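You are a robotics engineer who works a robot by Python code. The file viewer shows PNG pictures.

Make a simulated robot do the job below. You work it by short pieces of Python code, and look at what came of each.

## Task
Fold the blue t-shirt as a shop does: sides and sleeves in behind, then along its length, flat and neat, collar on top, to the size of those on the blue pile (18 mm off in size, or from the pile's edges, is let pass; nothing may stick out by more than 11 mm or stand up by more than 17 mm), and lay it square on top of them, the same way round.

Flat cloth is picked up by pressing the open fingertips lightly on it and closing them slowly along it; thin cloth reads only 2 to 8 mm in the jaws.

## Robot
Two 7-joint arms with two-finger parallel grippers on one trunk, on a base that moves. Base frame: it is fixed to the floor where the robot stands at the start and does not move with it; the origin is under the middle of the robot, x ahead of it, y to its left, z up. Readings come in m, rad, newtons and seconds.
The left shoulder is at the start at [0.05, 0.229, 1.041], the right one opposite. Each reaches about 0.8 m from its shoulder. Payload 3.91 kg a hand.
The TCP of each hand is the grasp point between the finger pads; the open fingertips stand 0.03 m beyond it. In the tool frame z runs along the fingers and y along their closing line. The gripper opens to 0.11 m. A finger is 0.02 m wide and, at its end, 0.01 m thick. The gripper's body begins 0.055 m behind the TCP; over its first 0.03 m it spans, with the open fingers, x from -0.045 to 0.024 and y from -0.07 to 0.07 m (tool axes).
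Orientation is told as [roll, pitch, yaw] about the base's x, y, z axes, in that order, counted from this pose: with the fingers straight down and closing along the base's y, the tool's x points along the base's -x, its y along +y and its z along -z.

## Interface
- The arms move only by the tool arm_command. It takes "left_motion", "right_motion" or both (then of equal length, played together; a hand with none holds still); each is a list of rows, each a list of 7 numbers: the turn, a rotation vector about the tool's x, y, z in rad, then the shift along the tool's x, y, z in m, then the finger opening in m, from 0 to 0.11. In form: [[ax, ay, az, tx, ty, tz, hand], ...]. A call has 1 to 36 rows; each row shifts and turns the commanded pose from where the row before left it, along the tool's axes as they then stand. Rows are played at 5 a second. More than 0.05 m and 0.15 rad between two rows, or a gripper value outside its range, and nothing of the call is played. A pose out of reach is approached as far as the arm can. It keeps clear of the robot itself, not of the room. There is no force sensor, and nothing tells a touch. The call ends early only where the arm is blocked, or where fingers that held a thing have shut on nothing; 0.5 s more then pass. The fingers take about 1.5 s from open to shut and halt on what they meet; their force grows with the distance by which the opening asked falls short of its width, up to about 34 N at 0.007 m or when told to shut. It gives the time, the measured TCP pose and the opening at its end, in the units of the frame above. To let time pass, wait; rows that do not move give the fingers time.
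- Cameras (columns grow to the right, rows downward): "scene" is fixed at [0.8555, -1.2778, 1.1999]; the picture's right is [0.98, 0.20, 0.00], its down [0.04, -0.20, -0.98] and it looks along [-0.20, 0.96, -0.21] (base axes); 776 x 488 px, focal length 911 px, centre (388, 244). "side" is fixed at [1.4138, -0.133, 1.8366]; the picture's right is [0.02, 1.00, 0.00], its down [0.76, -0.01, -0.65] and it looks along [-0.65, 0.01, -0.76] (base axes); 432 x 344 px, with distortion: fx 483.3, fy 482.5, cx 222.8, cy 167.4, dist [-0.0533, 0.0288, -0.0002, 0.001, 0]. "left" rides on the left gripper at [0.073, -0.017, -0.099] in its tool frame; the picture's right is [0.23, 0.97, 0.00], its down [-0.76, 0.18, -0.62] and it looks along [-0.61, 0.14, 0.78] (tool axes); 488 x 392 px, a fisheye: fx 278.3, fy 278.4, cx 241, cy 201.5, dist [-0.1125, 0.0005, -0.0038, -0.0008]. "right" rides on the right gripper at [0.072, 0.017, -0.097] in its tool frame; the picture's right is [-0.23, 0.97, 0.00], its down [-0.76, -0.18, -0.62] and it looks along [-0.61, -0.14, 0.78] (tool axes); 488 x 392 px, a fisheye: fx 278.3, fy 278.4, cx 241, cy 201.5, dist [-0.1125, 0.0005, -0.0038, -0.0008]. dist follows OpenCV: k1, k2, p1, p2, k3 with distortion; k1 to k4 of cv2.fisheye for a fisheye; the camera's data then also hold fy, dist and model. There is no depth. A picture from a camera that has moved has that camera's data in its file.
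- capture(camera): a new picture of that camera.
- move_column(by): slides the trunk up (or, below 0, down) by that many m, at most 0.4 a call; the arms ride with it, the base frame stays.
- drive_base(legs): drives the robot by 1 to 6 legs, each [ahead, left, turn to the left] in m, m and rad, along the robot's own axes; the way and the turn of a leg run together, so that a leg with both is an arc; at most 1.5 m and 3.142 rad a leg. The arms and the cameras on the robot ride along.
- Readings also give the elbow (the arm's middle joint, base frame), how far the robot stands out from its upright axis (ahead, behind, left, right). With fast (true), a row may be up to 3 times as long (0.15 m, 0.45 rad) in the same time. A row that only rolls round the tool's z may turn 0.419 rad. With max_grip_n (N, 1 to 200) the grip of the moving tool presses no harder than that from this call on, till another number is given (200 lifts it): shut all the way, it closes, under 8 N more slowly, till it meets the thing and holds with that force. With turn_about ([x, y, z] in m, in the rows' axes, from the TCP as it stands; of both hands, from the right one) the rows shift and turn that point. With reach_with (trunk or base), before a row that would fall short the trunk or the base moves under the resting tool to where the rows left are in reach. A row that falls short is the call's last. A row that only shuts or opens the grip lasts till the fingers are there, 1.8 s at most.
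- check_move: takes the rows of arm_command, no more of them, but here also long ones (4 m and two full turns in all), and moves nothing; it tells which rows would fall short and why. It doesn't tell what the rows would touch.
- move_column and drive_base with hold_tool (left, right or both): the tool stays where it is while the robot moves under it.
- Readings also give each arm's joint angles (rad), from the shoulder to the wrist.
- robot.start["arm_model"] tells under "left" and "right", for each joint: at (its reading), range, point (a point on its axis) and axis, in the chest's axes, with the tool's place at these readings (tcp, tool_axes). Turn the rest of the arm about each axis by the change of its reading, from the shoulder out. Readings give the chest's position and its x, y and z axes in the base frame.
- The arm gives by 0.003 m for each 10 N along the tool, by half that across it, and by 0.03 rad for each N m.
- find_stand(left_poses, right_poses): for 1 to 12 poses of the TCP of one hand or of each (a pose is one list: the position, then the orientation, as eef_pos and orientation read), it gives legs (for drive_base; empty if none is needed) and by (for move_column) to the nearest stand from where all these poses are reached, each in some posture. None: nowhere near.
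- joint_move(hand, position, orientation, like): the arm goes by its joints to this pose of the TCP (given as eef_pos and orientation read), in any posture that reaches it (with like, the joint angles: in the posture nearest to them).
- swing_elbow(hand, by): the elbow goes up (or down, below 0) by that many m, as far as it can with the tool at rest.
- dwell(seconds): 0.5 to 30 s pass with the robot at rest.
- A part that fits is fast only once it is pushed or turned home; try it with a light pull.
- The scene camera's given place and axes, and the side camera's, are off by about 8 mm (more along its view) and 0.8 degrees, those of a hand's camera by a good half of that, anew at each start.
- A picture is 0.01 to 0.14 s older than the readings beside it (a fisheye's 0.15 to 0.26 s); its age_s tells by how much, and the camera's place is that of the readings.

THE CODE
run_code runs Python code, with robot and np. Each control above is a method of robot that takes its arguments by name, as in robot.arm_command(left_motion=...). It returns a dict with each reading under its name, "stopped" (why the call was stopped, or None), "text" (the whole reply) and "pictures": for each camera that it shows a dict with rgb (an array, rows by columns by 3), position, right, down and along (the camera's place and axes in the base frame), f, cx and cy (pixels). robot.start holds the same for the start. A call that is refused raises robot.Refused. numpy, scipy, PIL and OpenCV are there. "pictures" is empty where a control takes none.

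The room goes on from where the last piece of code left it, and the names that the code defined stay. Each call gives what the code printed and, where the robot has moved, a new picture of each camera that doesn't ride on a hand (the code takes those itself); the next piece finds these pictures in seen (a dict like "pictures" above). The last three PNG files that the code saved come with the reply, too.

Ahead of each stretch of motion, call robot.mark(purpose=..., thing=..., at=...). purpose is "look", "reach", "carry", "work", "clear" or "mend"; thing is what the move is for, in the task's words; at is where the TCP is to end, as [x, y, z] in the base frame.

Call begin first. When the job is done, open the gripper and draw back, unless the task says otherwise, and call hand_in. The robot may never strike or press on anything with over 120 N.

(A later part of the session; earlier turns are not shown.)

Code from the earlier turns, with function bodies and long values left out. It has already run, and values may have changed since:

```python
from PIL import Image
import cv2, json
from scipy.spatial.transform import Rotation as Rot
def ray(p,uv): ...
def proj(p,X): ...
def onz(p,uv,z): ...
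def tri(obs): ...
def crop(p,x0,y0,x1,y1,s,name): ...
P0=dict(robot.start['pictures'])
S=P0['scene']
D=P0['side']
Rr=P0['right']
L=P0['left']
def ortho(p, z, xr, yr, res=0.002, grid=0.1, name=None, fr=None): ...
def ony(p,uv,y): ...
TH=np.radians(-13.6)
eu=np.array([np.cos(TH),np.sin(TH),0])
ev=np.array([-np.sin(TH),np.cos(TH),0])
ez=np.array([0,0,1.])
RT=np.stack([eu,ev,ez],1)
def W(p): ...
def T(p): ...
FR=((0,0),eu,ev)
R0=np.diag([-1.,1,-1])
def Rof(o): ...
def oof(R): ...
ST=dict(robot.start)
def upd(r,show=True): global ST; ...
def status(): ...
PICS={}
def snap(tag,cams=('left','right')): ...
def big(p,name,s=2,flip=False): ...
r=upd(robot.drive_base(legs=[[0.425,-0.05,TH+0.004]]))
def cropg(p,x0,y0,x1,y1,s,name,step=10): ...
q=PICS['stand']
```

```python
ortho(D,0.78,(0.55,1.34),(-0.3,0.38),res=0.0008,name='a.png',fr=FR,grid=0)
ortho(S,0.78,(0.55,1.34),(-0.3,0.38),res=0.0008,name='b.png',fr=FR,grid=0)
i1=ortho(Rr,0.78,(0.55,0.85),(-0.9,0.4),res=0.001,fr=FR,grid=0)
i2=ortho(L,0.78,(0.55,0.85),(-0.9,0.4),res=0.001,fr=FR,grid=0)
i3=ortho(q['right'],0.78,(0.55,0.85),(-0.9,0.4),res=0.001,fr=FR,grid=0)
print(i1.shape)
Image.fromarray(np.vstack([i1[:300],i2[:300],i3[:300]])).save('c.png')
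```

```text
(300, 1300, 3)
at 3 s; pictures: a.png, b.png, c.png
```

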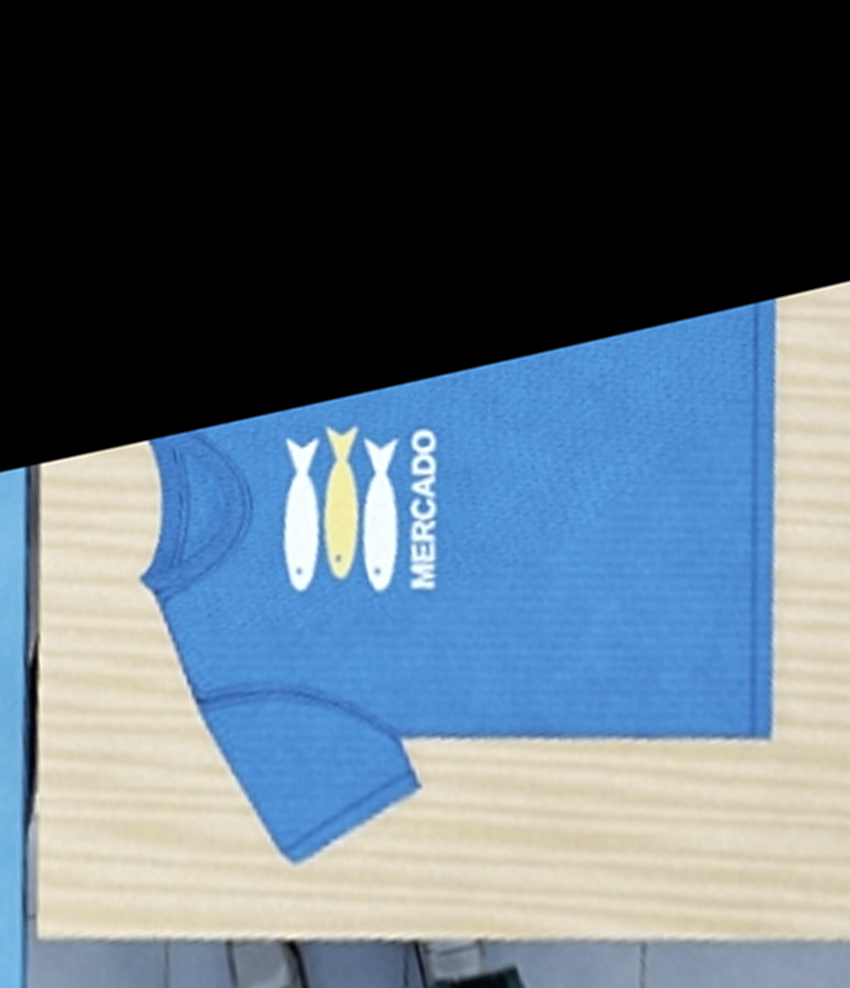

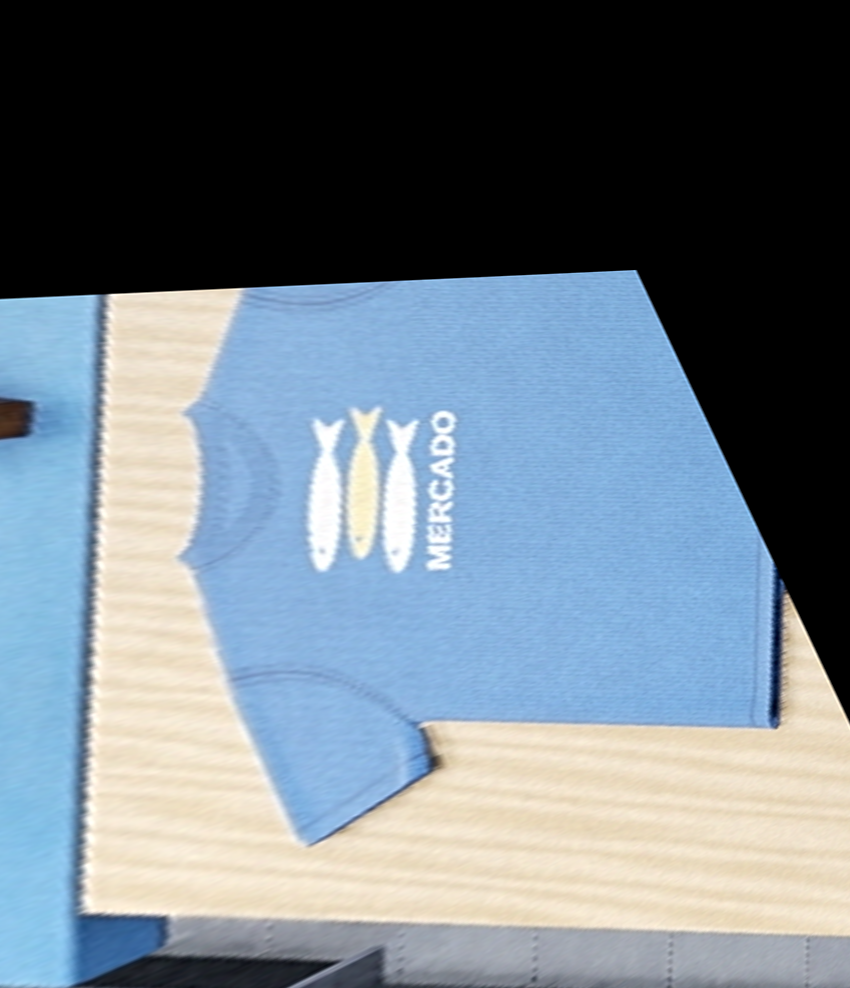

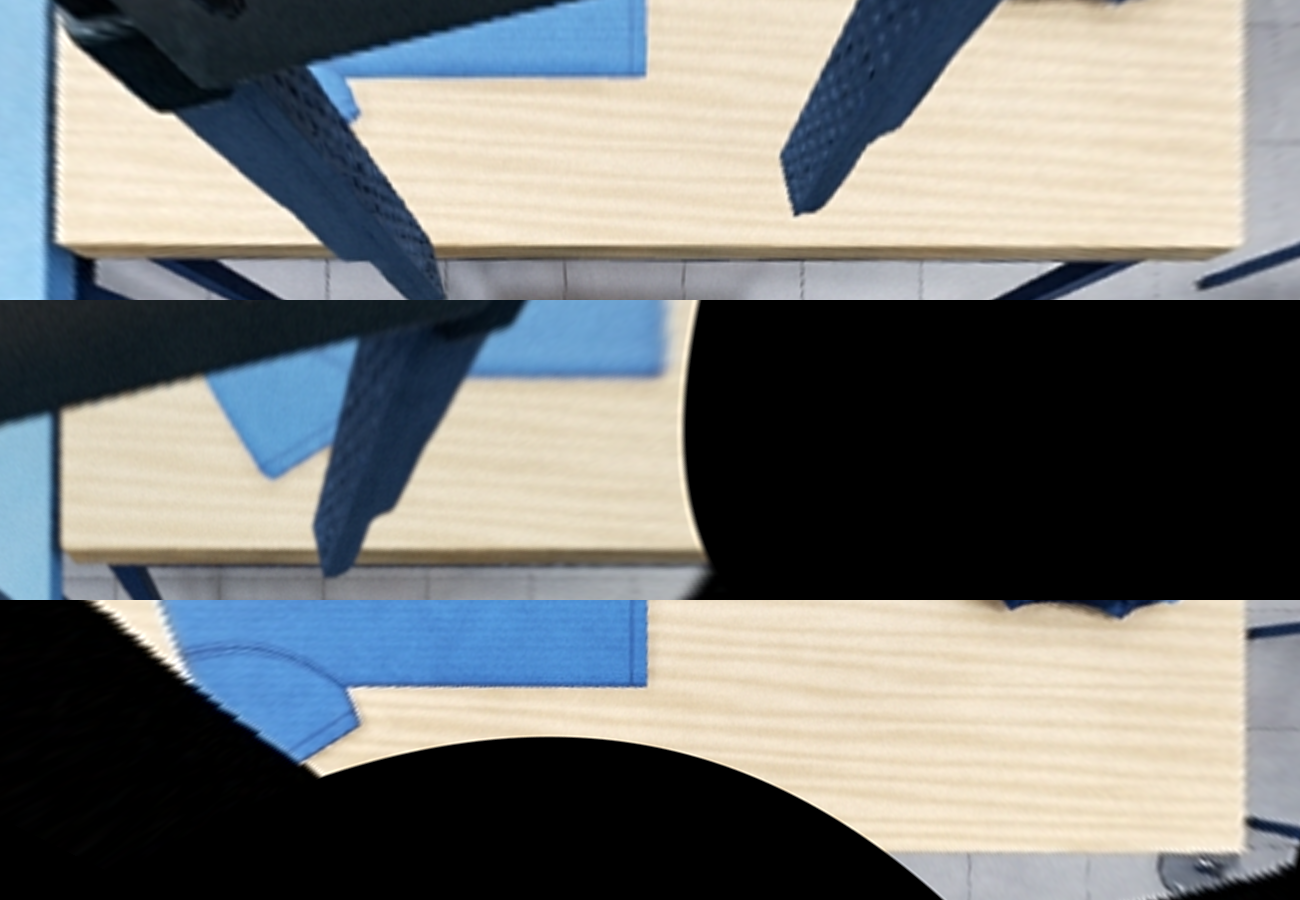

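```python
from scipy.optimize import least_squares
OBS=[]  # (camname, pic, pointname, uv, sigma)
def addo(cn,p,d,u1,v1,res,z=0.78,sig=0.7,roff=0):
    for k,(c,r) in d.items():
        X=W([u1-(r-roff)*res,v1-c*res,z]);OBS.append((cn,p,k,proj(p,X),sig))
addo('left',q['left'],dict(fst=(312,130),fsl=(441,208),fa=(419,262),fh=(806,263),fn=(149,423),nn=(148,573),e1=(312,563),e2=(353,550),e3=(394,563)),1.34,0.38,0.0008)
addo('right',q['right'],dict(fst=(303,125),fsl=(428,205),fa=(411,256),fh=(785,257),nh=(784,720),fn=(145,412),nn=(144,561),e1=(303,549),e2=(342,537),e3=(383,549),na=(410,721),nsl=(426,768)),1.34,0.38,0.0008)
addo('side',D,dict(nh=(771,739),nn=(140,578),e1=(299,571),e2=(338,558),e3=(378,571),na=(403,738),nsl=(421,787),nst=(293,864),T1=(38,938)),1.34,0.38,0.0008)
addo('scene',S,dict(nh=(776,728),nn=(176,558),fn=(182,413),e1=(321,551),e2=(359,539),e3=(396,552),na=(420,722),nsl=(434,770),nst=(305,846),T1=(80,912)),1.34,0.38,0.0008,sig=1.0)
addo('right',Rr,dict(nh=(646,76),na=(345,77),nsl=(360,117),T1=(55,244),T2=(1242,247)),0.85,0.4,0.001)
addo('left',L,dict(nh=(665,376),nst=(271,480),T1=(62,549)),0.85,0.4,0.001,roff=300)
addo('right',q['right'],dict(T2=(1246,853)),0.85,0.4,0.001,roff=600)
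FIX=[]
def tips(st,h):
    R=Rof(st[h+'_orientation']);p=np.array(st[h+'_eef_pos']);w=st[h+'_grip_width']/2+0.005
    return p+R@[0,-w,0.03],p+R@[0,w,0.03]
for cn,p,st,h,a,b in [('scene',S,robot.start,'left',(316,191),(337,182)),('scene',S,robot.start,'right',(125,160),(173,150)),('scene',S,q['st'],'left',(624,237),(643,219)),('scene',S,q['st'],'right',(407,198),(461,182)),
  ('side',D,robot.start,'right',(129.5,56),(176.5,55)),('side',D,robot.start,'left',(278.5,103),(325,103)),('side',D,q['st'],'right',(28,155),(80,164)),('side',D,q['st'],'left',(188,250),(251,260))]:
    t=tips(st,h);s=4 if cn=='scene' else 2
    FIX+= [(cn,p,t[0],np.array(a),s),(cn,p,t[1],np.array(b),s)]
CN=['scene','side','left','right']
def corr(p,c):
    M=np.stack([p['right'],p['down'],p['along']],1)
    U,_,Vt=np.linalg.svd(M);M=U@Vt
    M2=M@Rot.from_rotvec(c[3:6]).as_matrix()
    o=dict(p);o['position']=p['position']+M@c[:3];o['right'],o['down'],o['along']=M2.T
    return o
def bundle():
    names=sorted({o[2] for o in OBS})
    pics=[];
    for o in OBS:
        if o[0] in('left','right') and not any(o[1] is p for p in pics): pics.append(o[1])
    x0=np.zeros(24+2+2*len(names)+6*len(pics));x0[24]=0.78;x0[25]=0.005
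    for i,n in enumerate(names):
        o=[o for o in OBS if o[2]==n][0];x0[26+2*i:28+2*i]=T(onz(o[1],o[3],0.78)[0])[:2]
    k0=26+2*len(names)
    def f(x):
        C={c:x[6*i:6*i+6] for i,c in enumerate(CN)};res=[]
        for cn,p,n,uv,s in OBS:
            i=names.index(n);X=W([x[26+2*i],x[27+2*i],x[24]+(0 if n[0]=='T' else x[25]*(1 if n[0]=='e' else 0.6))])
            c=C[cn].copy()
            for j,pp in enumerate(pics):
                if pp is p: c=c+x[k0+6*j:k0+6*j+6]
            res+=list((proj(corr(p,c),X)-uv)/s)
        for cn,p,X,uv,s in FIX: res+=list((proj(corr(p,C[cn]),X)-uv)/s)
        for c in CN:
            sp,sr=(0.006,0.009) if c in CN[:2] else (0.003,0.005)
            res+=list(C[c][:3]/sp)+list(C[c][3:]/sr)
        for j in range(len(pics)): res+=list(x[k0+6*j:k0+6*j+3]/0.002)+list(x[k0+6*j+3:k0+6*j+6]/0.003)
        res.append((x[25]-0.005)/0.002)
        return np.array(res)
    s=least_squares(f,x0,x_scale=0.01);x=s.x
    sd=np.sqrt(np.diag(np.linalg.inv(s.jac.T@s.jac)))
    print('cost',s.cost,len(s.fun),'z',x[24],sd[24],'cloth',x[25])
    C={c:x[6*i:6*i+6] for i,c in enumerate(CN)}
    for c in CN: print(c,C[c].round(4))
    PT={n:x[26+2*i:28+2*i] for i,n in enumerate(names)}
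    for n in names: print(n,PT[n].round(4))
    return C,PT,x[24],s
CC,PT,ZT,sol=bundle()
def cal(p,cn): return corr(p,CC[cn])
print(np.round(sol.fun[2*len(OBS):2*len(OBS)+32],1))
```

```text
Traceback (most recent call last):
  File "code8", line 20, in <module>
    t=tips(st,h);s=4 if cn=='scene' else 2
  File "code8", line 16, in tips
    R=Rof(st[h+'_orientation']);p=np.array(st[h+'_eef_pos']);w=st[h+'_grip_width']/2+0.005
          ~~^^^^^^^^^^^^^^^^^^
KeyError: 'left_orientation'
at 3 s; pictures: none, as the robot has not moved
```

```python
print(q['st'].keys())
q['st']={k:v for k,v in ST.items() if k!='pictures'}
def snap(tag,cams=('left','right','side','scene')):
    out={}
    for c in cams:
        r=robot.capture(camera=c);out[c]=r['pictures'][c]
    PICS.setdefault(tag,{}).update(out);PICS[tag]['st']={k:v for k,v in ST.items() if k!='pictures'}
    return PICS[tag]
FIX=[]
for cn,p,st,h,a,b in [('scene',S,robot.start,'left',(316,191),(337,182)),('scene',S,robot.start,'right',(125,160),(173,150)),('scene',S,q['st'],'left',(624,237),(643,219)),('scene',S,q['st'],'right',(407,198),(461,182)),
  ('side',D,robot.start,'right',(129.5,56),(176.5,55)),('side',D,robot.start,'left',(278.5,103),(325,103)),('side',D,q['st'],'right',(28,155),(80,164)),('side',D,q['st'],'left',(188,250),(251,260))]:
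    t=tips(st,h);s=4 if cn=='scene' else 2
    FIX+= [(cn,p,t[0],np.array(a),s),(cn,p,t[1],np.array(b),s)]
CN=['scene','side','left','right']
def corr(p,c):
    M=np.stack([p['right'],p['down'],p['along']],1)
    U,_,Vt=np.linalg.svd(M);M=U@Vt
    M2=M@Rot.from_rotvec(c[3:6]).as_matrix()
    o=dict(p);o['position']=p['position']+M@c[:3];o['right'],o['down'],o['along']=M2.T
    return o
def bundle():
    names=sorted({o[2] for o in OBS})
    pics=[];
    for o in OBS:
        if o[0] in('left','right') and not any(o[1] is p for p in pics): pics.append(o[1])
    x0=np.zeros(24+2+2*len(names)+6*len(pics));x0[24]=0.78;x0[25]=0.005
    for i,n in enumerate(names):
        o=[o for o in OBS if o[2]==n][0];x0[26+2*i:28+2*i]=T(onz(o[1],o[3],0.78)[0])[:2]
    k0=26+2*len(names)
    def f(x):
        C={c:x[6*i:6*i+6] for i,c in enumerate(CN)};res=[]
        for cn,p,n,uv,s in OBS:
            i=names.index(n);X=W([x[26+2*i],x[27+2*i],x[24]+(0 if n[0]=='T' else x[25]*(1 if n[0]=='e' else 0.6))])
            c=C[cn].copy()
            for j,pp in enumerate(pics):
                if pp is p: c=c+x[k0+6*j:k0+6*j+6]
            res+=list((proj(corr(p,c),X)-uv)/s)
        for cn,p,X,uv,s in FIX: res+=list((proj(corr(p,C[cn]),X)-uv)/s)
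        for c in CN:
            sp,sr=(0.006,0.009) if c in CN[:2] else (0.003,0.005)
            res+=list(C[c][:3]/sp)+list(C[c][3:]/sr)
        for j in range(len(pics)): res+=list(x[k0+6*j:k0+6*j+3]/0.002)+list(x[k0+6*j+3:k0+6*j+6]/0.003)
        res.append((x[25]-0.005)/0.002)
        return np.array(res)
    s=least_squares(f,x0,x_scale=0.01);x=s.x
    sd=np.sqrt(np.diag(np.linalg.inv(s.jac.T@s.jac)))
    print('cost',s.cost,len(s.fun),'z',x[24],sd[24],'cloth',x[25])
    C={c:x[6*i:6*i+6] for i,c in enumerate(CN)}
    for c in CN: print(c,C[c].round(4))
    PT={n:x[26+2*i:28+2*i] for i,n in enumerate(names)}
    for n in names: print(n,PT[n].round(4))
    return C,PT,x[24],s
CC,PT,ZT,sol=bundle()
def cal(p,cn): return corr(p,CC[cn])
print(np.round(sol.fun[2*len(OBS):2*len(OBS)+32],1))
pr=cal(q['right'],'right')
# pile: bottom corners on the table, top by the known print size
print('bottom',T(onz(pr,[(113.5,131.5),(129,180),(89.5,128.5),(55.5,142.5)],ZT+0.005)).round(3))
for z in(0.82,0.83,0.84,0.85):
    X=T(onz(pr,[(79.5,140),(45.5,155),(99.5,148.5),(38.5,168),(78,241),(121,200),(96,242.5),(66,202.3),(78.3,222.8)],z));print(z,X[:,:2].round(3).tolist(),np.linalg.norm(X[0]-X[1]).round(4),np.linalg.norm(X[7]-X[8]).round(4))
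```

```text
dict_keys(['stopped', 'text', 'taken'])
cost 19.6442045491981 179 z 0.7952090820086006 0.0019007245061599955 cloth 0.004730773857979374
scene [-0.0032 -0.0032  0.0102  0.0099 -0.0044 -0.0162]
side [-0.0023 -0.0059 -0.0004  0.0016 -0.0084  0.0029]
left [ 0.0006  0.0009  0.     -0.0006  0.0003  0.002 ]
right [-0.001  -0.001  -0.0062  0.0018  0.0019  0.0004]
T1 [0.5941 0.3328]
T2 [ 0.5932 -0.8286]
e1 [0.8881 0.1279]
e2 [0.8979 0.097 ]
e3 [0.8881 0.0658]
fa [1.117  0.0462]
fh [ 1.1151 -0.2466]
fn [0.9954 0.2523]
fsl [1.1571 0.0303]
fst [1.2177 0.1279]
na [0.7545 0.0456]
nh [ 0.7555 -0.2456]
nn [0.8805 0.2532]
nsl [0.7171 0.0322]
nst [0.6565 0.132 ]
[ 0.7  0.4  0.7 -0.   0.7  0.3  0.7  0.2 -0.2 -0.7  0.  -0.1 -0.1  0.3
 -0.2  0.1  0.4 -0.7 -0.  -0.7 -0.2 -0.4 -0.2 -0.8  0.5 -1.   0.4 -1.
  1.  -1.  -0.9 -0.3]
bottom [[ 0.857 -0.547  0.8  ]
 [ 0.963 -0.561  0.8  ]
 [ 0.832 -0.596  0.8  ]
 [ 0.824 -0.701  0.8  ]]
0.82 [[0.84, -0.616], [0.834, -0.73], [0.872, -0.579], [0.853, -0.776], [1.08, -0.793], [0.992, -0.589], [1.093, -0.732], [0.961, -0.744], [1.024, -0.746]] 0.1144 0.0631
0.83 [[0.838, -0.607], [0.832, -0.719], [0.869, -0.571], [0.851, -0.764], [1.071, -0.78], [0.986, -0.581], [1.085, -0.721], [0.956, -0.733], [1.017, -0.735]] 0.1116 0.0616
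0.84 [[0.835, -0.599], [0.83, -0.708], [0.866, -0.564], [0.848, -0.752], [1.063, -0.768], [0.98, -0.574], [1.076, -0.71], [0.951, -0.722], [1.011, -0.723]] 0.1087 0.06
0.85 [[0.833, -0.591], [0.828, -0.697], [0.863, -0.557], [0.845, -0.74], [1.055, -0.755], [0.974, -0.566], [1.067, -0.699], [0.945, -0.71], [1.004, -0.712]] 0.1059 0.0584
at 3 s; pictures: none, as the robot has not moved
```

```python
av=np.mean([robot.capture(camera='scene')['pictures']['scene']['rgb'].astype(float) for i in range(6)],0).astype(np.uint8)
p=dict(S);p['rgb']=av
cropg(p,380,430,540,488,8,'a.png');cropg(p,430,335,560,395,9,'b.png')
import os; print(os.cpu_count())
AM=robot.start['arm_model']
def fk(h,qq):
    m=AM[h];R=np.eye(3);t=np.zeros(3);pts=[];axs=[]
    for i in range(7):
        a=np.array(m['axis'][i]);a=a/np.linalg.norm(a);p=np.array(m['point'][i])
        pts.append(R@p+t);axs.append(R@a)
        Ri=Rot.from_rotvec(a*(qq[i]-m['at'][i])).as_matrix()
        t=t+R@(p-Ri@p);R=R@Ri
    return R@np.array(m['tcp'])+t,R@np.array(m['tool_axes']).T,np.array(pts),np.array(axs)
for h in('left','right'):
    p,R,pts,_=fk(h,ST[h+'_joint angles']);print(p,np.linalg.norm(pts[3]-pts[1]),np.linalg.norm(pts[5]-pts[3]),np.linalg.norm(p-pts[5]))
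def Rt(yaw=0,pitch=0,roll=0):
    # tool rotation in the table frame: yaw about the fingers first, then lean (pitch>0: fingers point ahead; roll>0: fingers point left)
    return Rot.from_euler('x',roll,degrees=True).as_matrix()@Rot.from_euler('y',-pitch,degrees=True).as_matrix()@Rot.from_euler('z',yaw,degrees=True).as_matrix()@R0
def pose(h,st=None):
    st=st or ST
    return T(st[h+'_eef_pos']),RT.T@Rof(st[h+'_orientation'])
def rows_from(p0,R0_,path):
    rows=[];p=p0;R=R0_
    for (p1,R1,g) in path:
        rows.append(list(Rot.from_matrix(R.T@R1).as_rotvec())+list(R.T@(np.array(p1)-p))+[float(g)]);p=np.array(p1);R=R1
    return [[float(x) for x in r] for r in rows]
def chk(h,path):
    p,R=pose(h);r=robot.check_move(**{h+'_motion':rows_from(p,R,path)});return r['text']
print(chk('left',[([0.84,0.21,0.83],Rt(-90),0.06)]))
print(chk('left',[([0.84,0.21,0.83],Rt(90),0.06)]))
print(chk('right',[([0.84,-0.23,0.83],Rt(90),0.06)]))
print(chk('right',[([0.84,-0.23,0.83],Rt(-90),0.06)]))
print(chk('left',[([1.035,0.21,0.825],Rt(-90),0.06),([1.06,0.21,0.825],Rt(-90),0.06),([1.08,0.21,0.825],Rt(-90),0.06),([1.10,0.21,0.825],Rt(-90),0.06),([1.12,0.21,0.825],Rt(-90),0.06)]))
```

```text
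2
[ 0.47488117  0.07460063 -0.00173816] 0.3106151812688352 0.30070676803717555 0.1900082366580739
[ 0.37155328 -0.30471285  0.07947579] 0.31065665842012813 0.3006170643103789 0.19000634199701885
left hand would fall short: row 1 (row 1: joint 7 at its end (1 is at the shoulder); short by 0.085 m and 0.506 rad; another posture of the arm reaches the last pose; with reach_with the robot looks for a place from which the rows are in reach)
every row is in reach
right hand would fall short: row 1 (row 1: joint 1, 7 at its end (1 is at the shoulder); short by 0.142 m and 0.75 rad; another posture of the arm reaches the last pose; with reach_with the robot looks for a place from which the rows are in reach)
every row is in reach
left hand would fall short: row 1, 2, 3, 4, 5 (row 1: joint 7 at its end (1 is at the shoulder); short by 0.139 m and 0.803 rad; no clear posture reaches the last pose from here; it does with the base 0.1 m ahead and 0.0 to the left; it does with the tool turned by [0.279, -0.454, 0.0] rad about the base axes; with reach_with the robot looks for a place from which the rows are in reach)
at 3 s; pictures: scene, side, a.png, b.png
```

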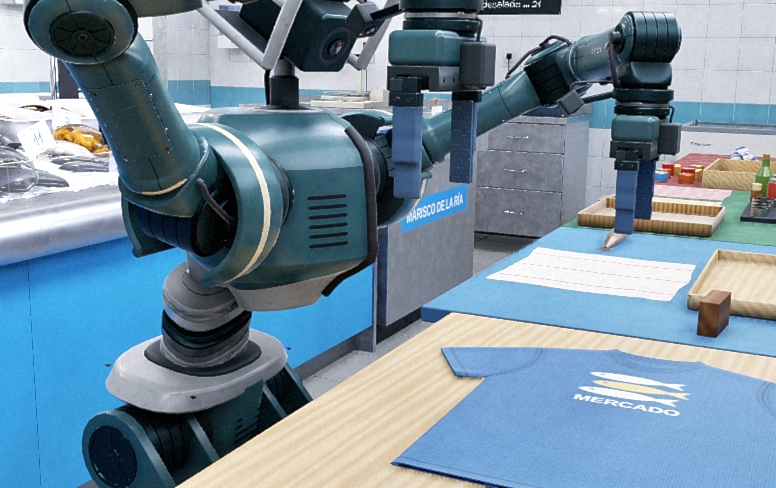

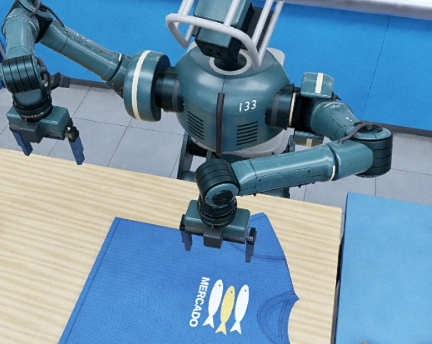

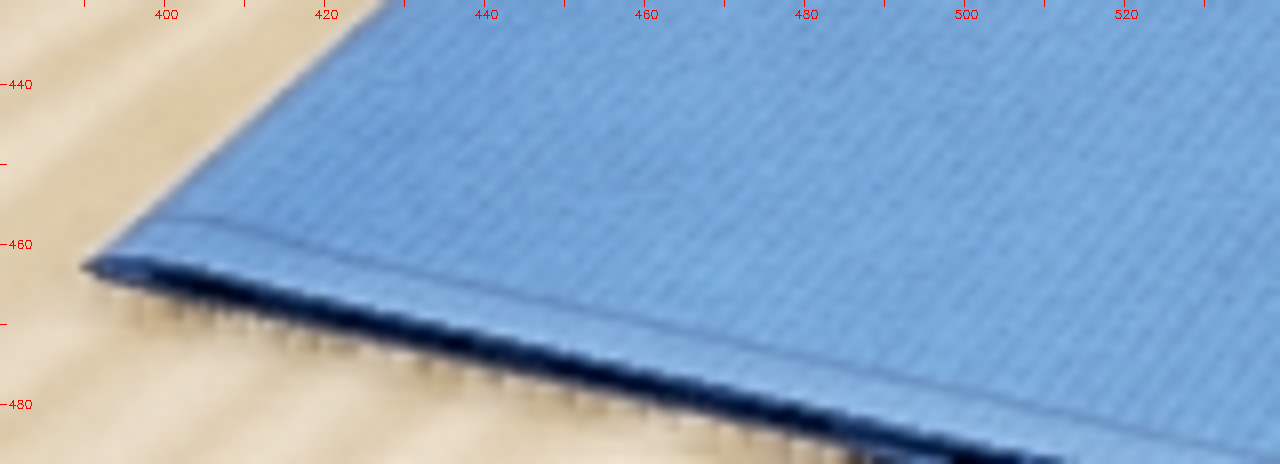

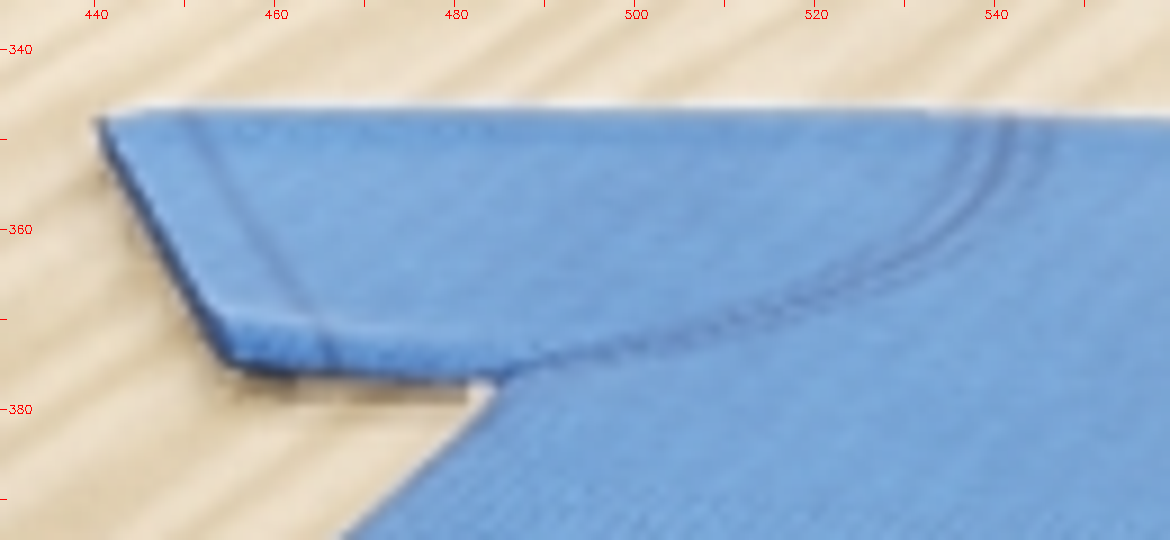

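```python
from scipy.spatial.transform import Slerp
from scipy.interpolate import CubicSpline, PchipInterpolator
CMD={h:pose(h)+(0.11,) for h in('left','right')}
def curve(h,wps,n,ease=True,ts=None,start=None):
    # smooth path from the commanded pose through waypoints (p,R,g); n rows
    pts=[start or CMD[h]]+list(wps)
    P=np.array([w[0] for w in pts],float);G=np.array([w[2] for w in pts],float)
    Rs=Rot.from_matrix([w[1] for w in pts])
    if ts is None:
        d=np.maximum(np.linalg.norm(np.diff(P,axis=0),axis=1),(Rs[:-1].inv()*Rs[1:]).magnitude()/3)+1e-5
        ts=np.r_[0,np.cumsum(d)]/d.sum()
    s=np.arange(1,n+1)/n
    if ease:
        tt=np.linspace(0,1,201);vv=np.minimum(1,np.minimum(tt,1-tt)/0.2+0.15);cs=np.r_[0,np.cumsum((vv[1:]+vv[:-1])/2)];s=np.interp(s,tt,cs/cs[-1])
    s=np.clip(s,0,1)
    Pp=PchipInterpolator(ts,P)(s);Rp=Slerp(ts,Rs)(s).as_matrix();Gp=np.interp(s,ts,G)
    return [(Pp[i],Rp[i],Gp[i]) for i in range(n)]
def mkrows(paths):
    kw={}
    for h,pa in paths.items():
        if pa is None: continue
        rw=rows_from(CMD[h][0],CMD[h][1],pa);a=np.array(rw)
        assert np.linalg.norm(a[:,3:6],axis=1).max()<=0.05 and np.linalg.norm(a[:,:3],axis=1).max()<=0.15,(h,np.linalg.norm(a[:,3:6],axis=1).max(),np.linalg.norm(a[:,:3],axis=1).max())
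        kw[h+'_motion']=rw
    return kw
def test(left=None,right=None):
    return robot.check_move(**mkrows(dict(left=left,right=right)))['text']
def go(left=None,right=None,show=True,**k):
    paths=dict(left=left,right=right)
    r=robot.arm_command(**mkrows(paths),**k);upd(r,show)
    for h,pa in paths.items():
        if pa is None: continue
        CMD[h]=(np.array(pa[-1][0]),pa[-1][1],pa[-1][2]);p,R=pose(h)
        print('  err',h,((p-CMD[h][0])*1000).round(1),'mm',np.degrees(Rot.from_matrix(R@CMD[h][1].T).as_rotvec()).round(2))
    extra=[l for l in r['text'].split('\n') if not any(l.startswith(x) for x in('clock','left_','right_','trunk travel','robot x','stands out','chest'))]
    if extra: print(extra)
    return r
def mark(purpose,thing,at): robot.mark(purpose=purpose,thing=thing,at=[float(x) for x in W(at)])
# hand camera in the tool frame
CT={}
for h in('left','right'):
    p=q[h];pp,R=np.array(q['st'][h+'_eef_pos']),Rof(q['st'][h+'_orientation'])
    CT[h]=(R.T@(p['position']-pp),R.T@p['right'],R.T@p['down'],R.T@p['along'])
def vcam(h,p,R):
    o=dict(q[h]);Rw=RT@R;o['position']=W(p)+Rw@CT[h][0];o['right'],o['down'],o['along']=[Rw@x for x in CT[h][1:]];return o
pc=W([[0.83,-0.55,0.85],[0.83,-0.75,0.85],[1.08,-0.76,0.85],[1.08,-0.56,0.85]])
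for p,R in [([0.86,-0.62,1.08],Rt(0)),([0.89,-0.63,1.10],Rt(0,5)),([0.90,-0.62,1.12],Rt(0,0)),([0.88,-0.58,1.12],Rt(0,3,-10)),([0.88,-0.60,1.10],Rt(0,3,-8))]:
    print(p,(proj(vcam('right',p,R),pc)*2).round().tolist(),test(right=curve('right',[(p,R,0.11)],12)))
```

```text
[0.86, -0.62, 1.08] [[587.0, 96.0], [274.0, 175.0], [380.0, 458.0], [620.0, 416.0]] right hand would fall short: row 8, 9, 10, 11, 12 (row 8: joint 6, 7 at its end (1 is at the shoulder); short by 0.033 m and 0.0 rad; another posture of the arm reaches the last pose; with reach_with the robot looks for a place from which the rows are in reach)
[0.89, -0.63, 1.1] [[581.0, 22.0], [273.0, 100.0], [375.0, 381.0], [618.0, 335.0]] right hand would fall short: row 7, 8, 9, 10, 11, 12 (row 7: joint 6, 7 at its end (1 is at the shoulder); short by 0.012 m and 0.0 rad; another posture of the arm reaches the last pose; with reach_with the robot looks for a place from which the rows are in reach)
[0.9, -0.62, 1.12] [[563.0, 39.0], [278.0, 114.0], [370.0, 392.0], [606.0, 347.0]] right hand would fall short: row 7, 8, 9, 10, 11, 12 (row 7: joint 6, 7 at its end (1 is at the shoulder); short by 0.02 m and 0.0 rad; the last pose is in reach with the trunk moved by 0.05 m; with reach_with the robot looks for a place from which the rows are in reach)
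[0.88, -0.58, 1.12] [[578.0, 46.0], [301.0, 110.0], [388.0, 369.0], [614.0, 350.0]] right hand would fall short: row 8, 9, 10, 11, 12 (row 8: joint 6, 7 at its end (1 is at the shoulder); short by 0.011 m and 0.0 rad; another posture of the arm reaches the last pose; with reach_with the robot looks for a place from which the rows are in reach)
[0.88, -0.6, 1.1] [[596.0, 47.0], [298.0, 113.0], [392.0, 387.0], [629.0, 364.0]] right hand would fall short: row 8, 9, 10, 11, 12 (row 8: joint 6, 7 at its end (1 is at the shoulder); short by 0.021 m and 0.017 rad; another posture of the arm reaches the last pose; with reach_with the robot looks for a place from which the rows are in reach)
at 3 s; pictures: scene, side
```

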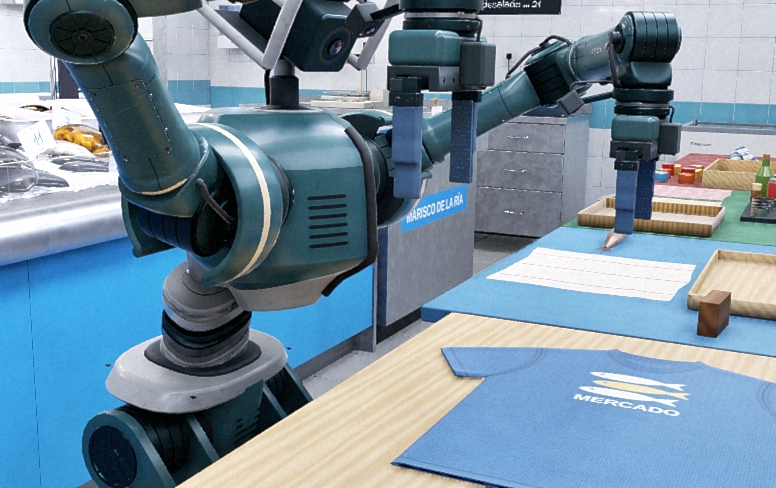

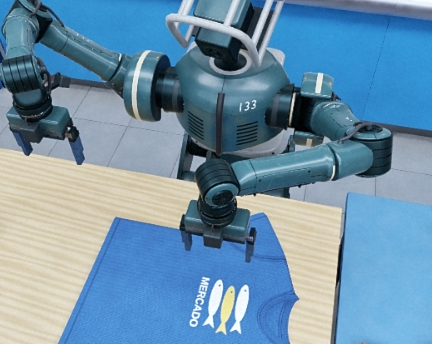

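```python
for p,R in [([0.86,-0.60,1.06],Rt(-35,0,-5)),([0.87,-0.62,1.05],Rt(-30,3,-8)),([0.86,-0.62,1.06],Rt(-40,4,-8)),([0.85,-0.60,1.06],Rt(-45,4,-10)),([0.86,-0.62,1.07],Rt(-30,5,-10))]:
    print(p,(proj(vcam('right',p,R),pc)*2).round().tolist(),test(right=curve('right',[(p,R,0.11)],12)))
```

```text
[0.86, -0.6, 1.06] [[526.0, 55.0], [317.0, 281.0], [567.0, 469.0], [764.0, 333.0]] every row is in reach
[0.87, -0.62, 1.05] [[556.0, 6.0], [307.0, 222.0], [552.0, 437.0], [770.0, 316.0]] every row is in reach
[0.86, -0.62, 1.06] [[530.0, 2.0], [332.0, 245.0], [602.0, 415.0], [791.0, 267.0]] every row is in reach
[0.85, -0.6, 1.06] [[515.0, 23.0], [348.0, 271.0], [622.0, 414.0], [796.0, 264.0]] every row is in reach
[0.86, -0.62, 1.07] [[569.0, 1.0], [327.0, 200.0], [558.0, 405.0], [767.0, 293.0]] every row is in reach
at 3 s; pictures: scene, side
```

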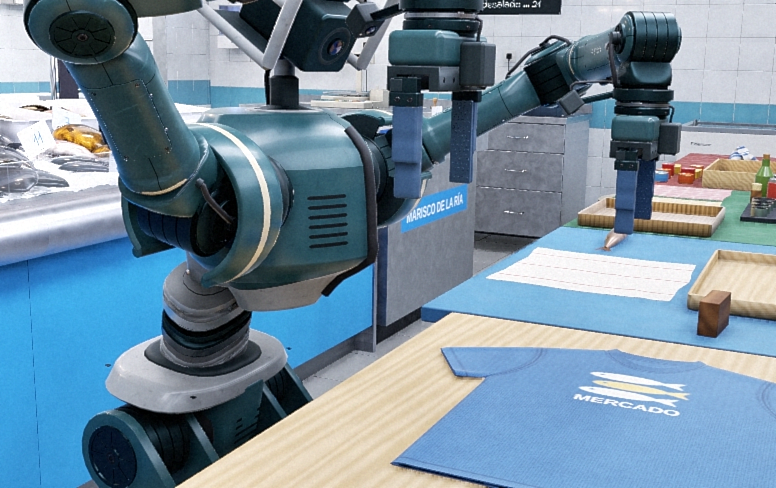

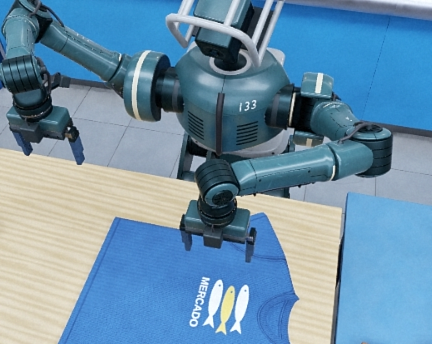

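```python
mask=np.zeros((784,976),np.uint8)
cv2.circle(mask,(482,403),515,255,-1);mask[:1]=0;mask[:,:1]=0;mask[:,-1:]=0
cv2.fillPoly(mask,[np.array([(0,784),(0,540),(165,530),(225,415),(268,350),(295,345),(318,398),(275,530),(725,455),(663,305),(663,268),(695,268),(760,320),(800,430),(976,430),(976,784)])],0)
dt=cv2.distanceTransform(mask,cv2.DIST_L2,3)
rng=np.random.default_rng(0);c=[]
for i in range(20000):
    p=np.array([rng.uniform(0.82,0.98),rng.uniform(-0.66,-0.5),rng.uniform(1.02,1.12)]);a=(rng.uniform(-40,-10),rng.uniform(-5,15),rng.uniform(-25,0));R=Rt(*a)
    wr=p-0.19*R[:,2]
    if np.linalg.norm(wr-[0.5,-0.2244,1.0414])>0.575: continue
    uv=(proj(vcam('right',p,R),pc)*2).astype(int)
    if (uv<0).any() or (uv[:,0]>975).any() or (uv[:,1]>783).any(): continue
    m=dt[uv[:,1],uv[:,0]].min()
    if m>30: c.append((np.linalg.norm(p-CMD['right'][0])+p[2],m,p,a))
c.sort(key=lambda x:x[0])
for x in c[:8]: print(round(x[1]),x[2].round(3),np.round(x[3]),test(right=curve('right',[(x[2],Rt(*x[3]),0.11)],12))[:110])
```

```text
50 [ 0.822 -0.502  1.025] [-15.   9. -15.] every row is in reach
34 [ 0.866 -0.501  1.022] [-30.  11. -17.] every row is in reach
37 [ 0.839 -0.502  1.029] [-14.   6. -12.] every row is in reach
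63 [ 0.825 -0.508  1.023] [-13.  14. -25.] every row is in reach
32 [ 0.834 -0.504  1.029] [-14.  12.  -3.] every row is in reach
43 [ 0.838 -0.509  1.021] [-20.  11. -11.] every row is in reach
40 [ 0.872 -0.504  1.021] [-14.   1. -25.] every row is in reach
36 [ 0.825 -0.501  1.035] [-30.  12. -11.] every row is in reach
at 3 s; pictures: scene, side
```

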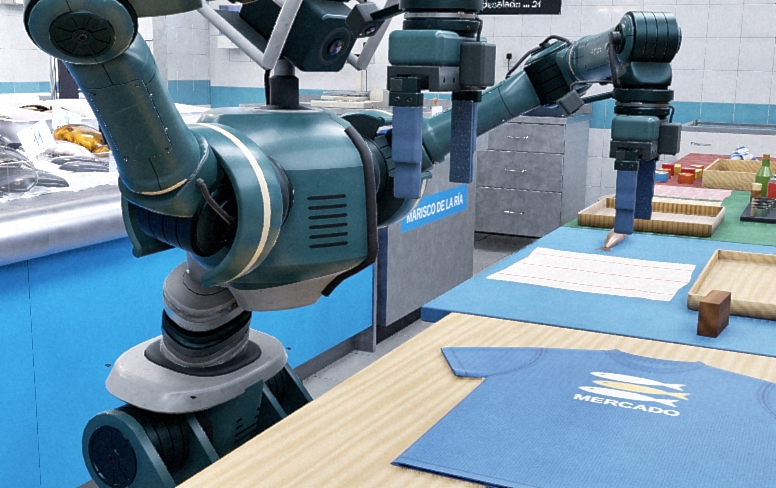

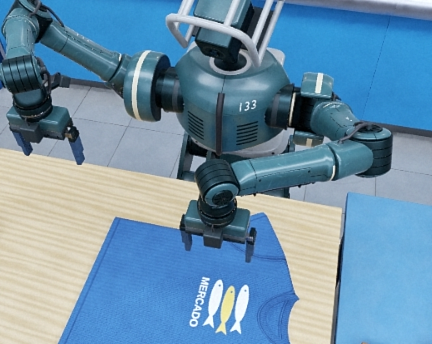

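```python
p=np.array([0.84,-0.56,1.03]);R=Rt(-15,9,-14)
pa=curve('right',[(p,R,0.11)],9)
print((proj(vcam('right',p,R),pc)*2).round().tolist())
t=test(right=pa);print(t)
if t.startswith('every'):
    mark('look','the blue pile',p)
    go(right=pa)
    k=snap('pile',('right',))
    big(k['right'],'a.png')
    ortho(cal(k['right'],'right'),0.845,(0.76,1.16),(-0.86,-0.46),res=0.0004,name='b.png',fr=FR,grid=0.05)
    ortho(cal(q['right'],'right'),0.845,(0.76,1.16),(-0.86,-0.46),res=0.0004,name='c.png',fr=FR,grid=0.05)
```

```text
[[546.0, 80.0], [256.0, 221.0], [440.0, 439.0], [669.0, 396.0]]
every row is in reach
t 5.2 stopped None base [0.4524 0.0054] -0.0006 chest [0.4506 0.0046 1.0405]
  left [0.9256 0.0784 1.0394] [ 0.3  0.4 -0.2] grip 0.1099 q [2.103, 0.358, -1.744, 1.405, -1.082, 1.686, -2.114] elb [0.759 0.324 1.188]
  right [ 0.8407 -0.56    1.0296] [-11.5 -12.1 -12.6] grip 0.1099 q [-0.052, 1.831, 0.34, 1.578, -1.555, 1.702, -2.859] elb [ 0.523 -0.523  1.126]
  err right [ 0.7 -0.  -0.4] mm [-0.05 -0.    0.08]
["right joints allow a turn about the tool's z of: [5.76, 0.0]"]
at 5 s; pictures: scene, side, a.png, b.png, c.png
```

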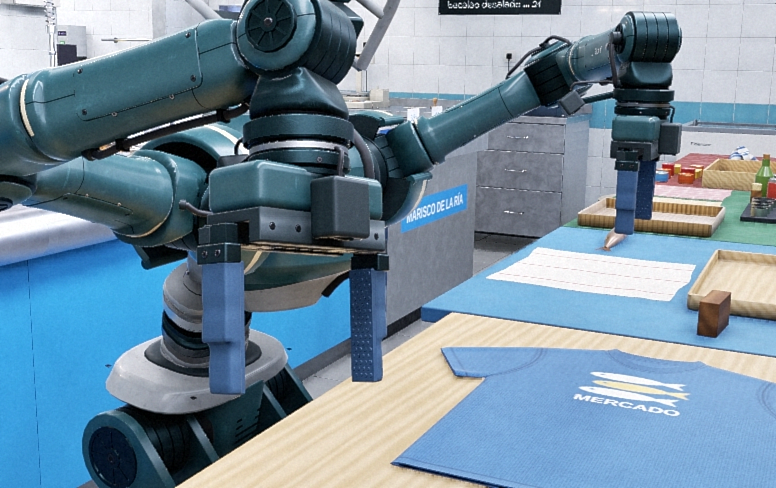

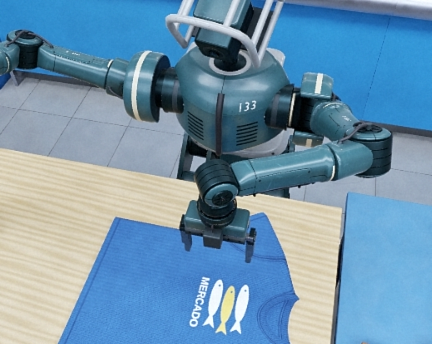

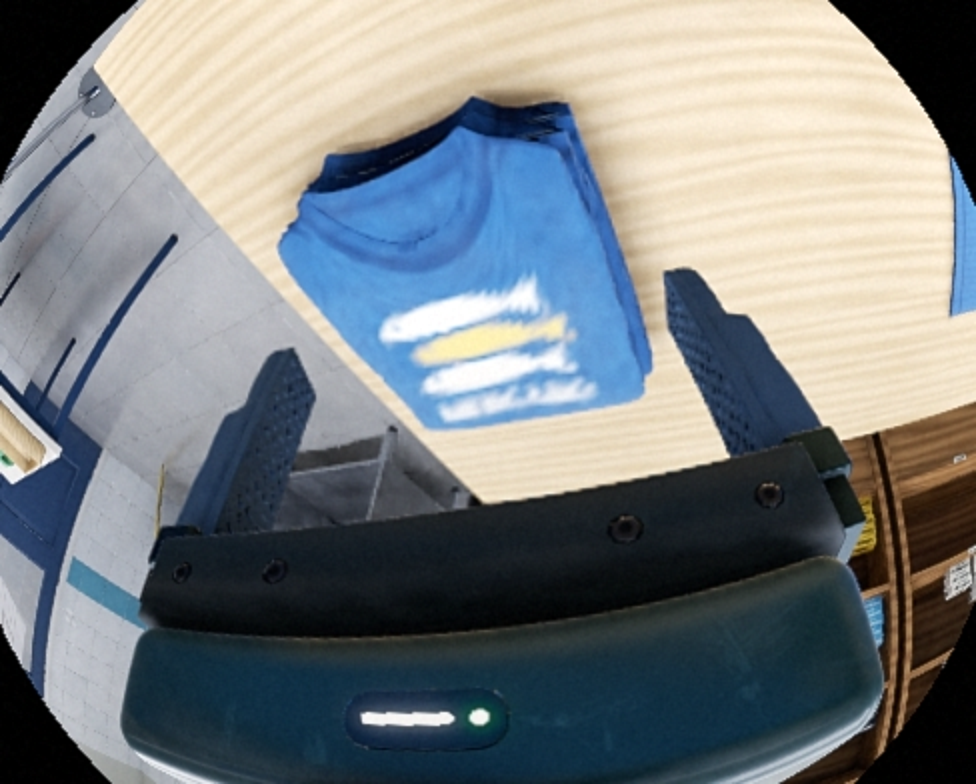

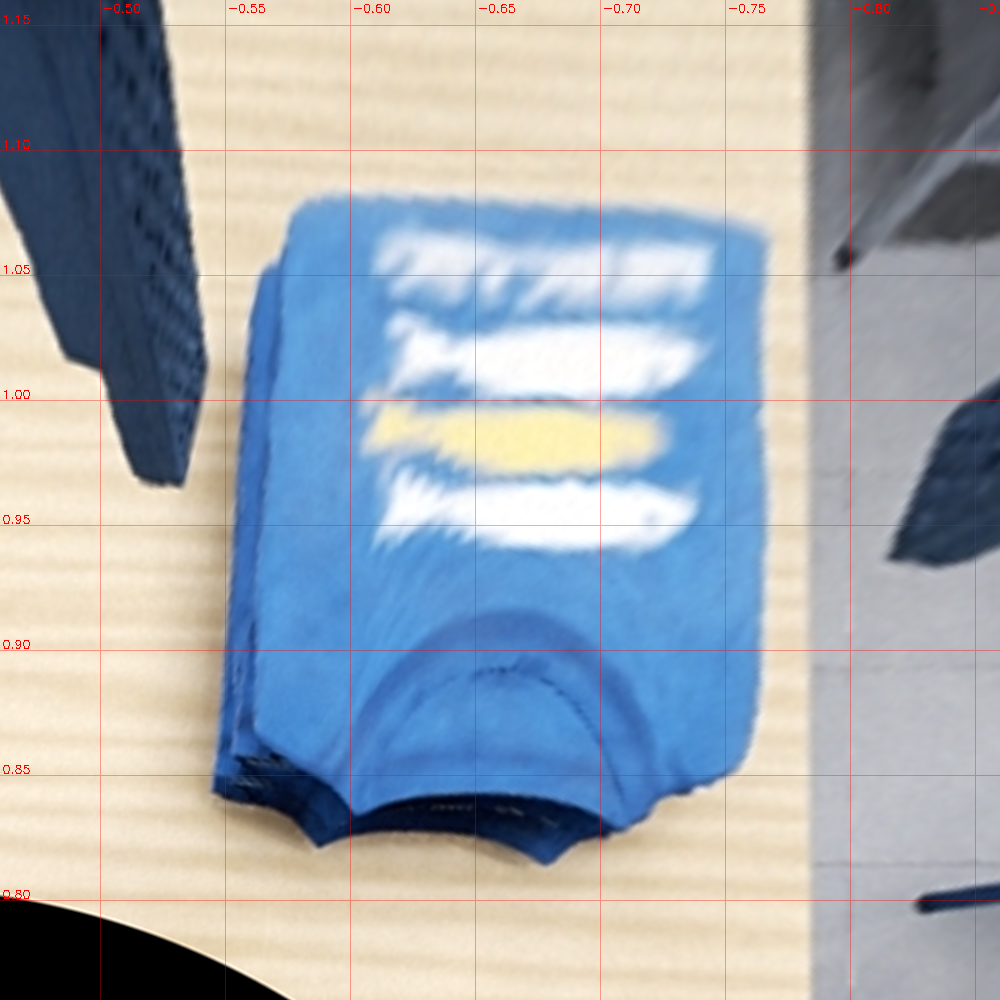

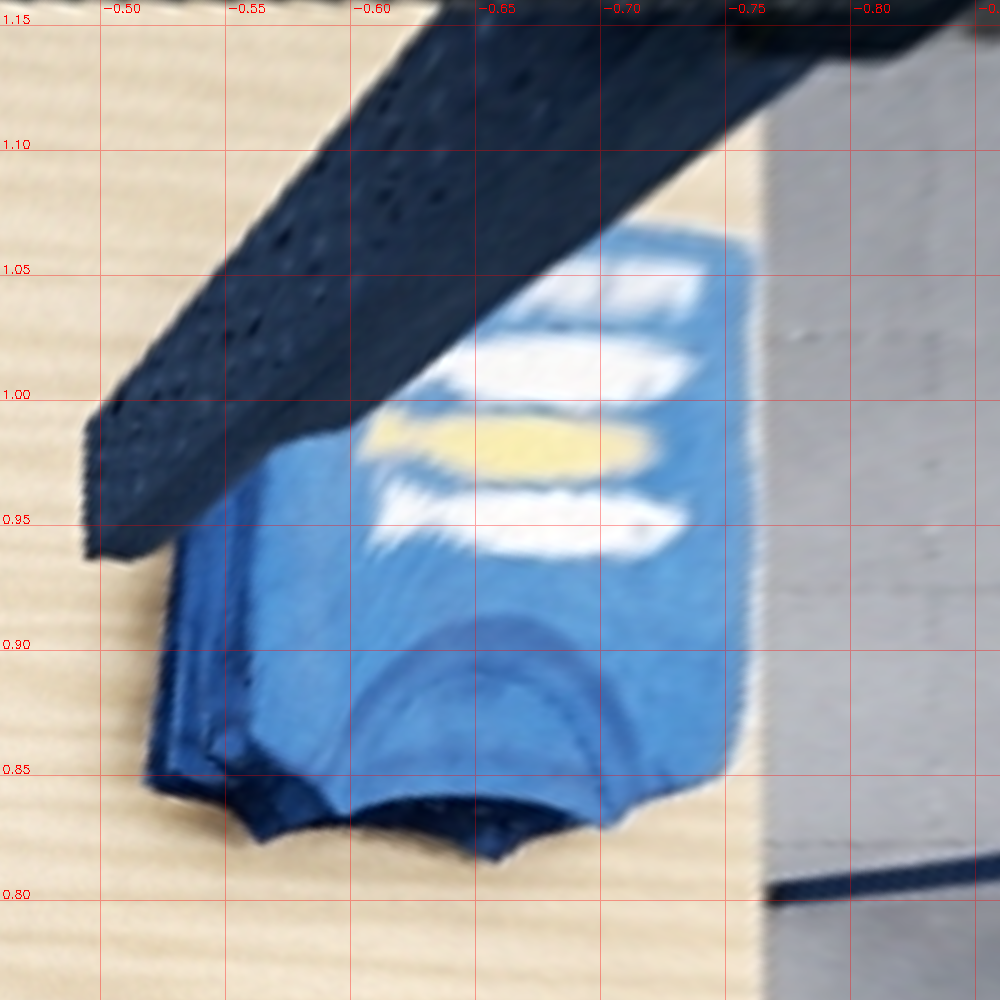

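```python
pa_,pb_=cal(k['right'],'right'),cal(q['right'],'right')
for z in np.arange(0.825,0.851,0.005):
    a=ortho(pa_,z,(0.86,0.99),(-0.745,-0.605),res=0.0005,fr=FR,grid=0)[...,0].astype(np.float32)
    b=ortho(pb_,z,(0.86,0.99),(-0.745,-0.605),res=0.0005,fr=FR,grid=0)[...,0].astype(np.float32)
    m=cv2.matchTemplate(a,b[30:-30,30:-30],cv2.TM_CCOEFF_NORMED);_,mv,_,l=cv2.minMaxLoc(m);print(round(z,3),round(mv,3),(np.array(l)-30)*0.5)
# table corner as a check
print(T(onz(pa_,[(47.2,33.2)],ZT)),PT['T2'])
def o2p(p,c,r,z=0.845): return proj(p,W([1.16-r*0.0004,-0.46-c*0.0004,z]))
for nm,a,b in [('neckL',(357,815),(338,817)),('neckR',(615,831),(607,828)),('botL',(318,849),(263,843)),('botR',(547,866),(497,862)),('botC',(213,792),(145,783)),('collar',(510,608),(505,615)),('nose',(698,513),(689,520))]:
    X,e=tri([(pa_,o2p(pa_,*a)),(pb_,o2p(pb_,*b))]);print(nm,T(X).round(4),e)
for z in (0.835,0.84):
  print(z,[T(onz(pa_,o2p(pa_,*c),z)[0])[:2].round(4).tolist() for c in [(357,815),(615,831),(253,720),(283,260),(320,197),(540,203),(765,235),(762,400),(760,700),(745,768),(262,742)]])
```

```text
0.825 0.996 [-5. -7.]
0.83 0.996 [-3. -6.]
0.835 0.996 [-0.5 -5. ]
0.84 0.996 [ 1.5 -4. ]
0.845 0.996 [ 3.5 -3. ]
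0.85 0.996 [ 5. -2.]
[[ 0.60109742 -0.83611218  0.79520908]] [ 0.59319011 -0.8286253 ]
neckL [ 0.8378 -0.6085  0.8292] [array([-0.2, -0.7]), array([0. , 0.5])]
neckR [ 0.8308 -0.7141  0.8346] [array([0.1, 0.2]), array([-0. , -0.2])]
botL [ 0.8335 -0.6037  0.793 ] [array([0. , 0.1]), array([-0. , -0.1])]
botR [ 0.827  -0.7194  0.7838] [array([-0.1, -0.2]), array([0. , 0.1])]
botC [ 0.8629 -0.5545  0.7858] [array([-0. , -0.1]), array([0., 0.])]
collar [ 0.9152 -0.6629  0.8453] [array([ 0., -1.]), array([-0.1,  0.7])]
nose [ 0.9538 -0.7384  0.8442] [array([ 0.2, -1. ]), array([-0.2,  0.6])]
0.835 [[0.837, -0.6066], [0.8304, -0.7137], [0.8764, -0.5634], [1.0674, -0.5758], [1.0936, -0.5912], [1.0911, -0.6825], [1.0778, -0.7759], [1.0093, -0.7747], [0.8847, -0.7739], [0.8565, -0.7676], [0.8673, -0.5671]]
0.84 [[0.8355, -0.6047], [0.829, -0.7098], [0.8742, -0.5623], [1.0617, -0.5745], [1.0874, -0.5896], [1.0849, -0.6793], [1.0719, -0.771], [1.0046, -0.7697], [0.8824, -0.7689], [0.8547, -0.7628], [0.8653, -0.566]]
at 5 s; pictures: none, as the robot has not moved
```

```python
i1=ortho(k['right'],0.795,(0.55,0.65),(-0.88,-0.78),res=0.0004,fr=FR,grid=0)[:250,:250]
i2=ortho(k['right'],0.795,(1.07,1.17),(-0.30,-0.20),res=0.0004,fr=FR,grid=0)[:250,:250]
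i3=ortho(q['right'],0.795,(0.55,0.65),(-0.88,-0.78),res=0.0004,fr=FR,grid=0)[:250,:250]
i4=ortho(q['right'],0.795,(1.07,1.17),(-0.30,-0.20),res=0.0004,fr=FR,grid=0)[:250,:250]
Image.fromarray(np.hstack([i1,i2,i3,i4])).save('a.png')
sp=robot.capture(camera='scene')['pictures']['scene'];k['scene']=sp
im=np.array(Image.fromarray(sp['rgb'][240:420,180:400]).resize((1100,900),Image.BICUBIC))
pp,R=np.array(ST['right_eef_pos']),Rof(ST['right_orientation'])
for sy in(-1,1):
  for y in(0.055,0.065):
    for x in(-0.01,0.01):
      uv=proj(cal(sp,'scene'),pp+R@[x,sy*y,0.03]);cv2.circle(im,(int((uv[0]-180+.5)*5),int((uv[1]-240+.5)*5)),3,(255,0,0),-1)
Image.fromarray(im).save('b.png')
ims=[]
for h,pk in(('right',k['right']),('left',q['left'])):
    st=ST if h=='right' else q['st']
    pp,R=np.array(st[h+'_eef_pos']),Rof(st[h+'_orientation'])
    im=np.array(Image.fromarray(pk['rgb'][110:230,90:400]).resize((1240,480),Image.BICUBIC))
    for sy in(-1,1):
      for y in(0.055,0.065):
        for x in(-0.01,0.01):
          for pc_,col in((cal(pk,h),(255,0,0)),(pk,(0,255,0))):
            uv=proj(pc_,pp+R@[x,sy*y,0.03]);cv2.circle(im,(int((uv[0]-90+.5)*4),int((uv[1]-110+.5)*4)),2,col,-1)
    ims.append(im)
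Image.fromarray(np.vstack(ims)).save('c.png')
```

```text
at 5 s; pictures: a.png, b.png, c.png
```

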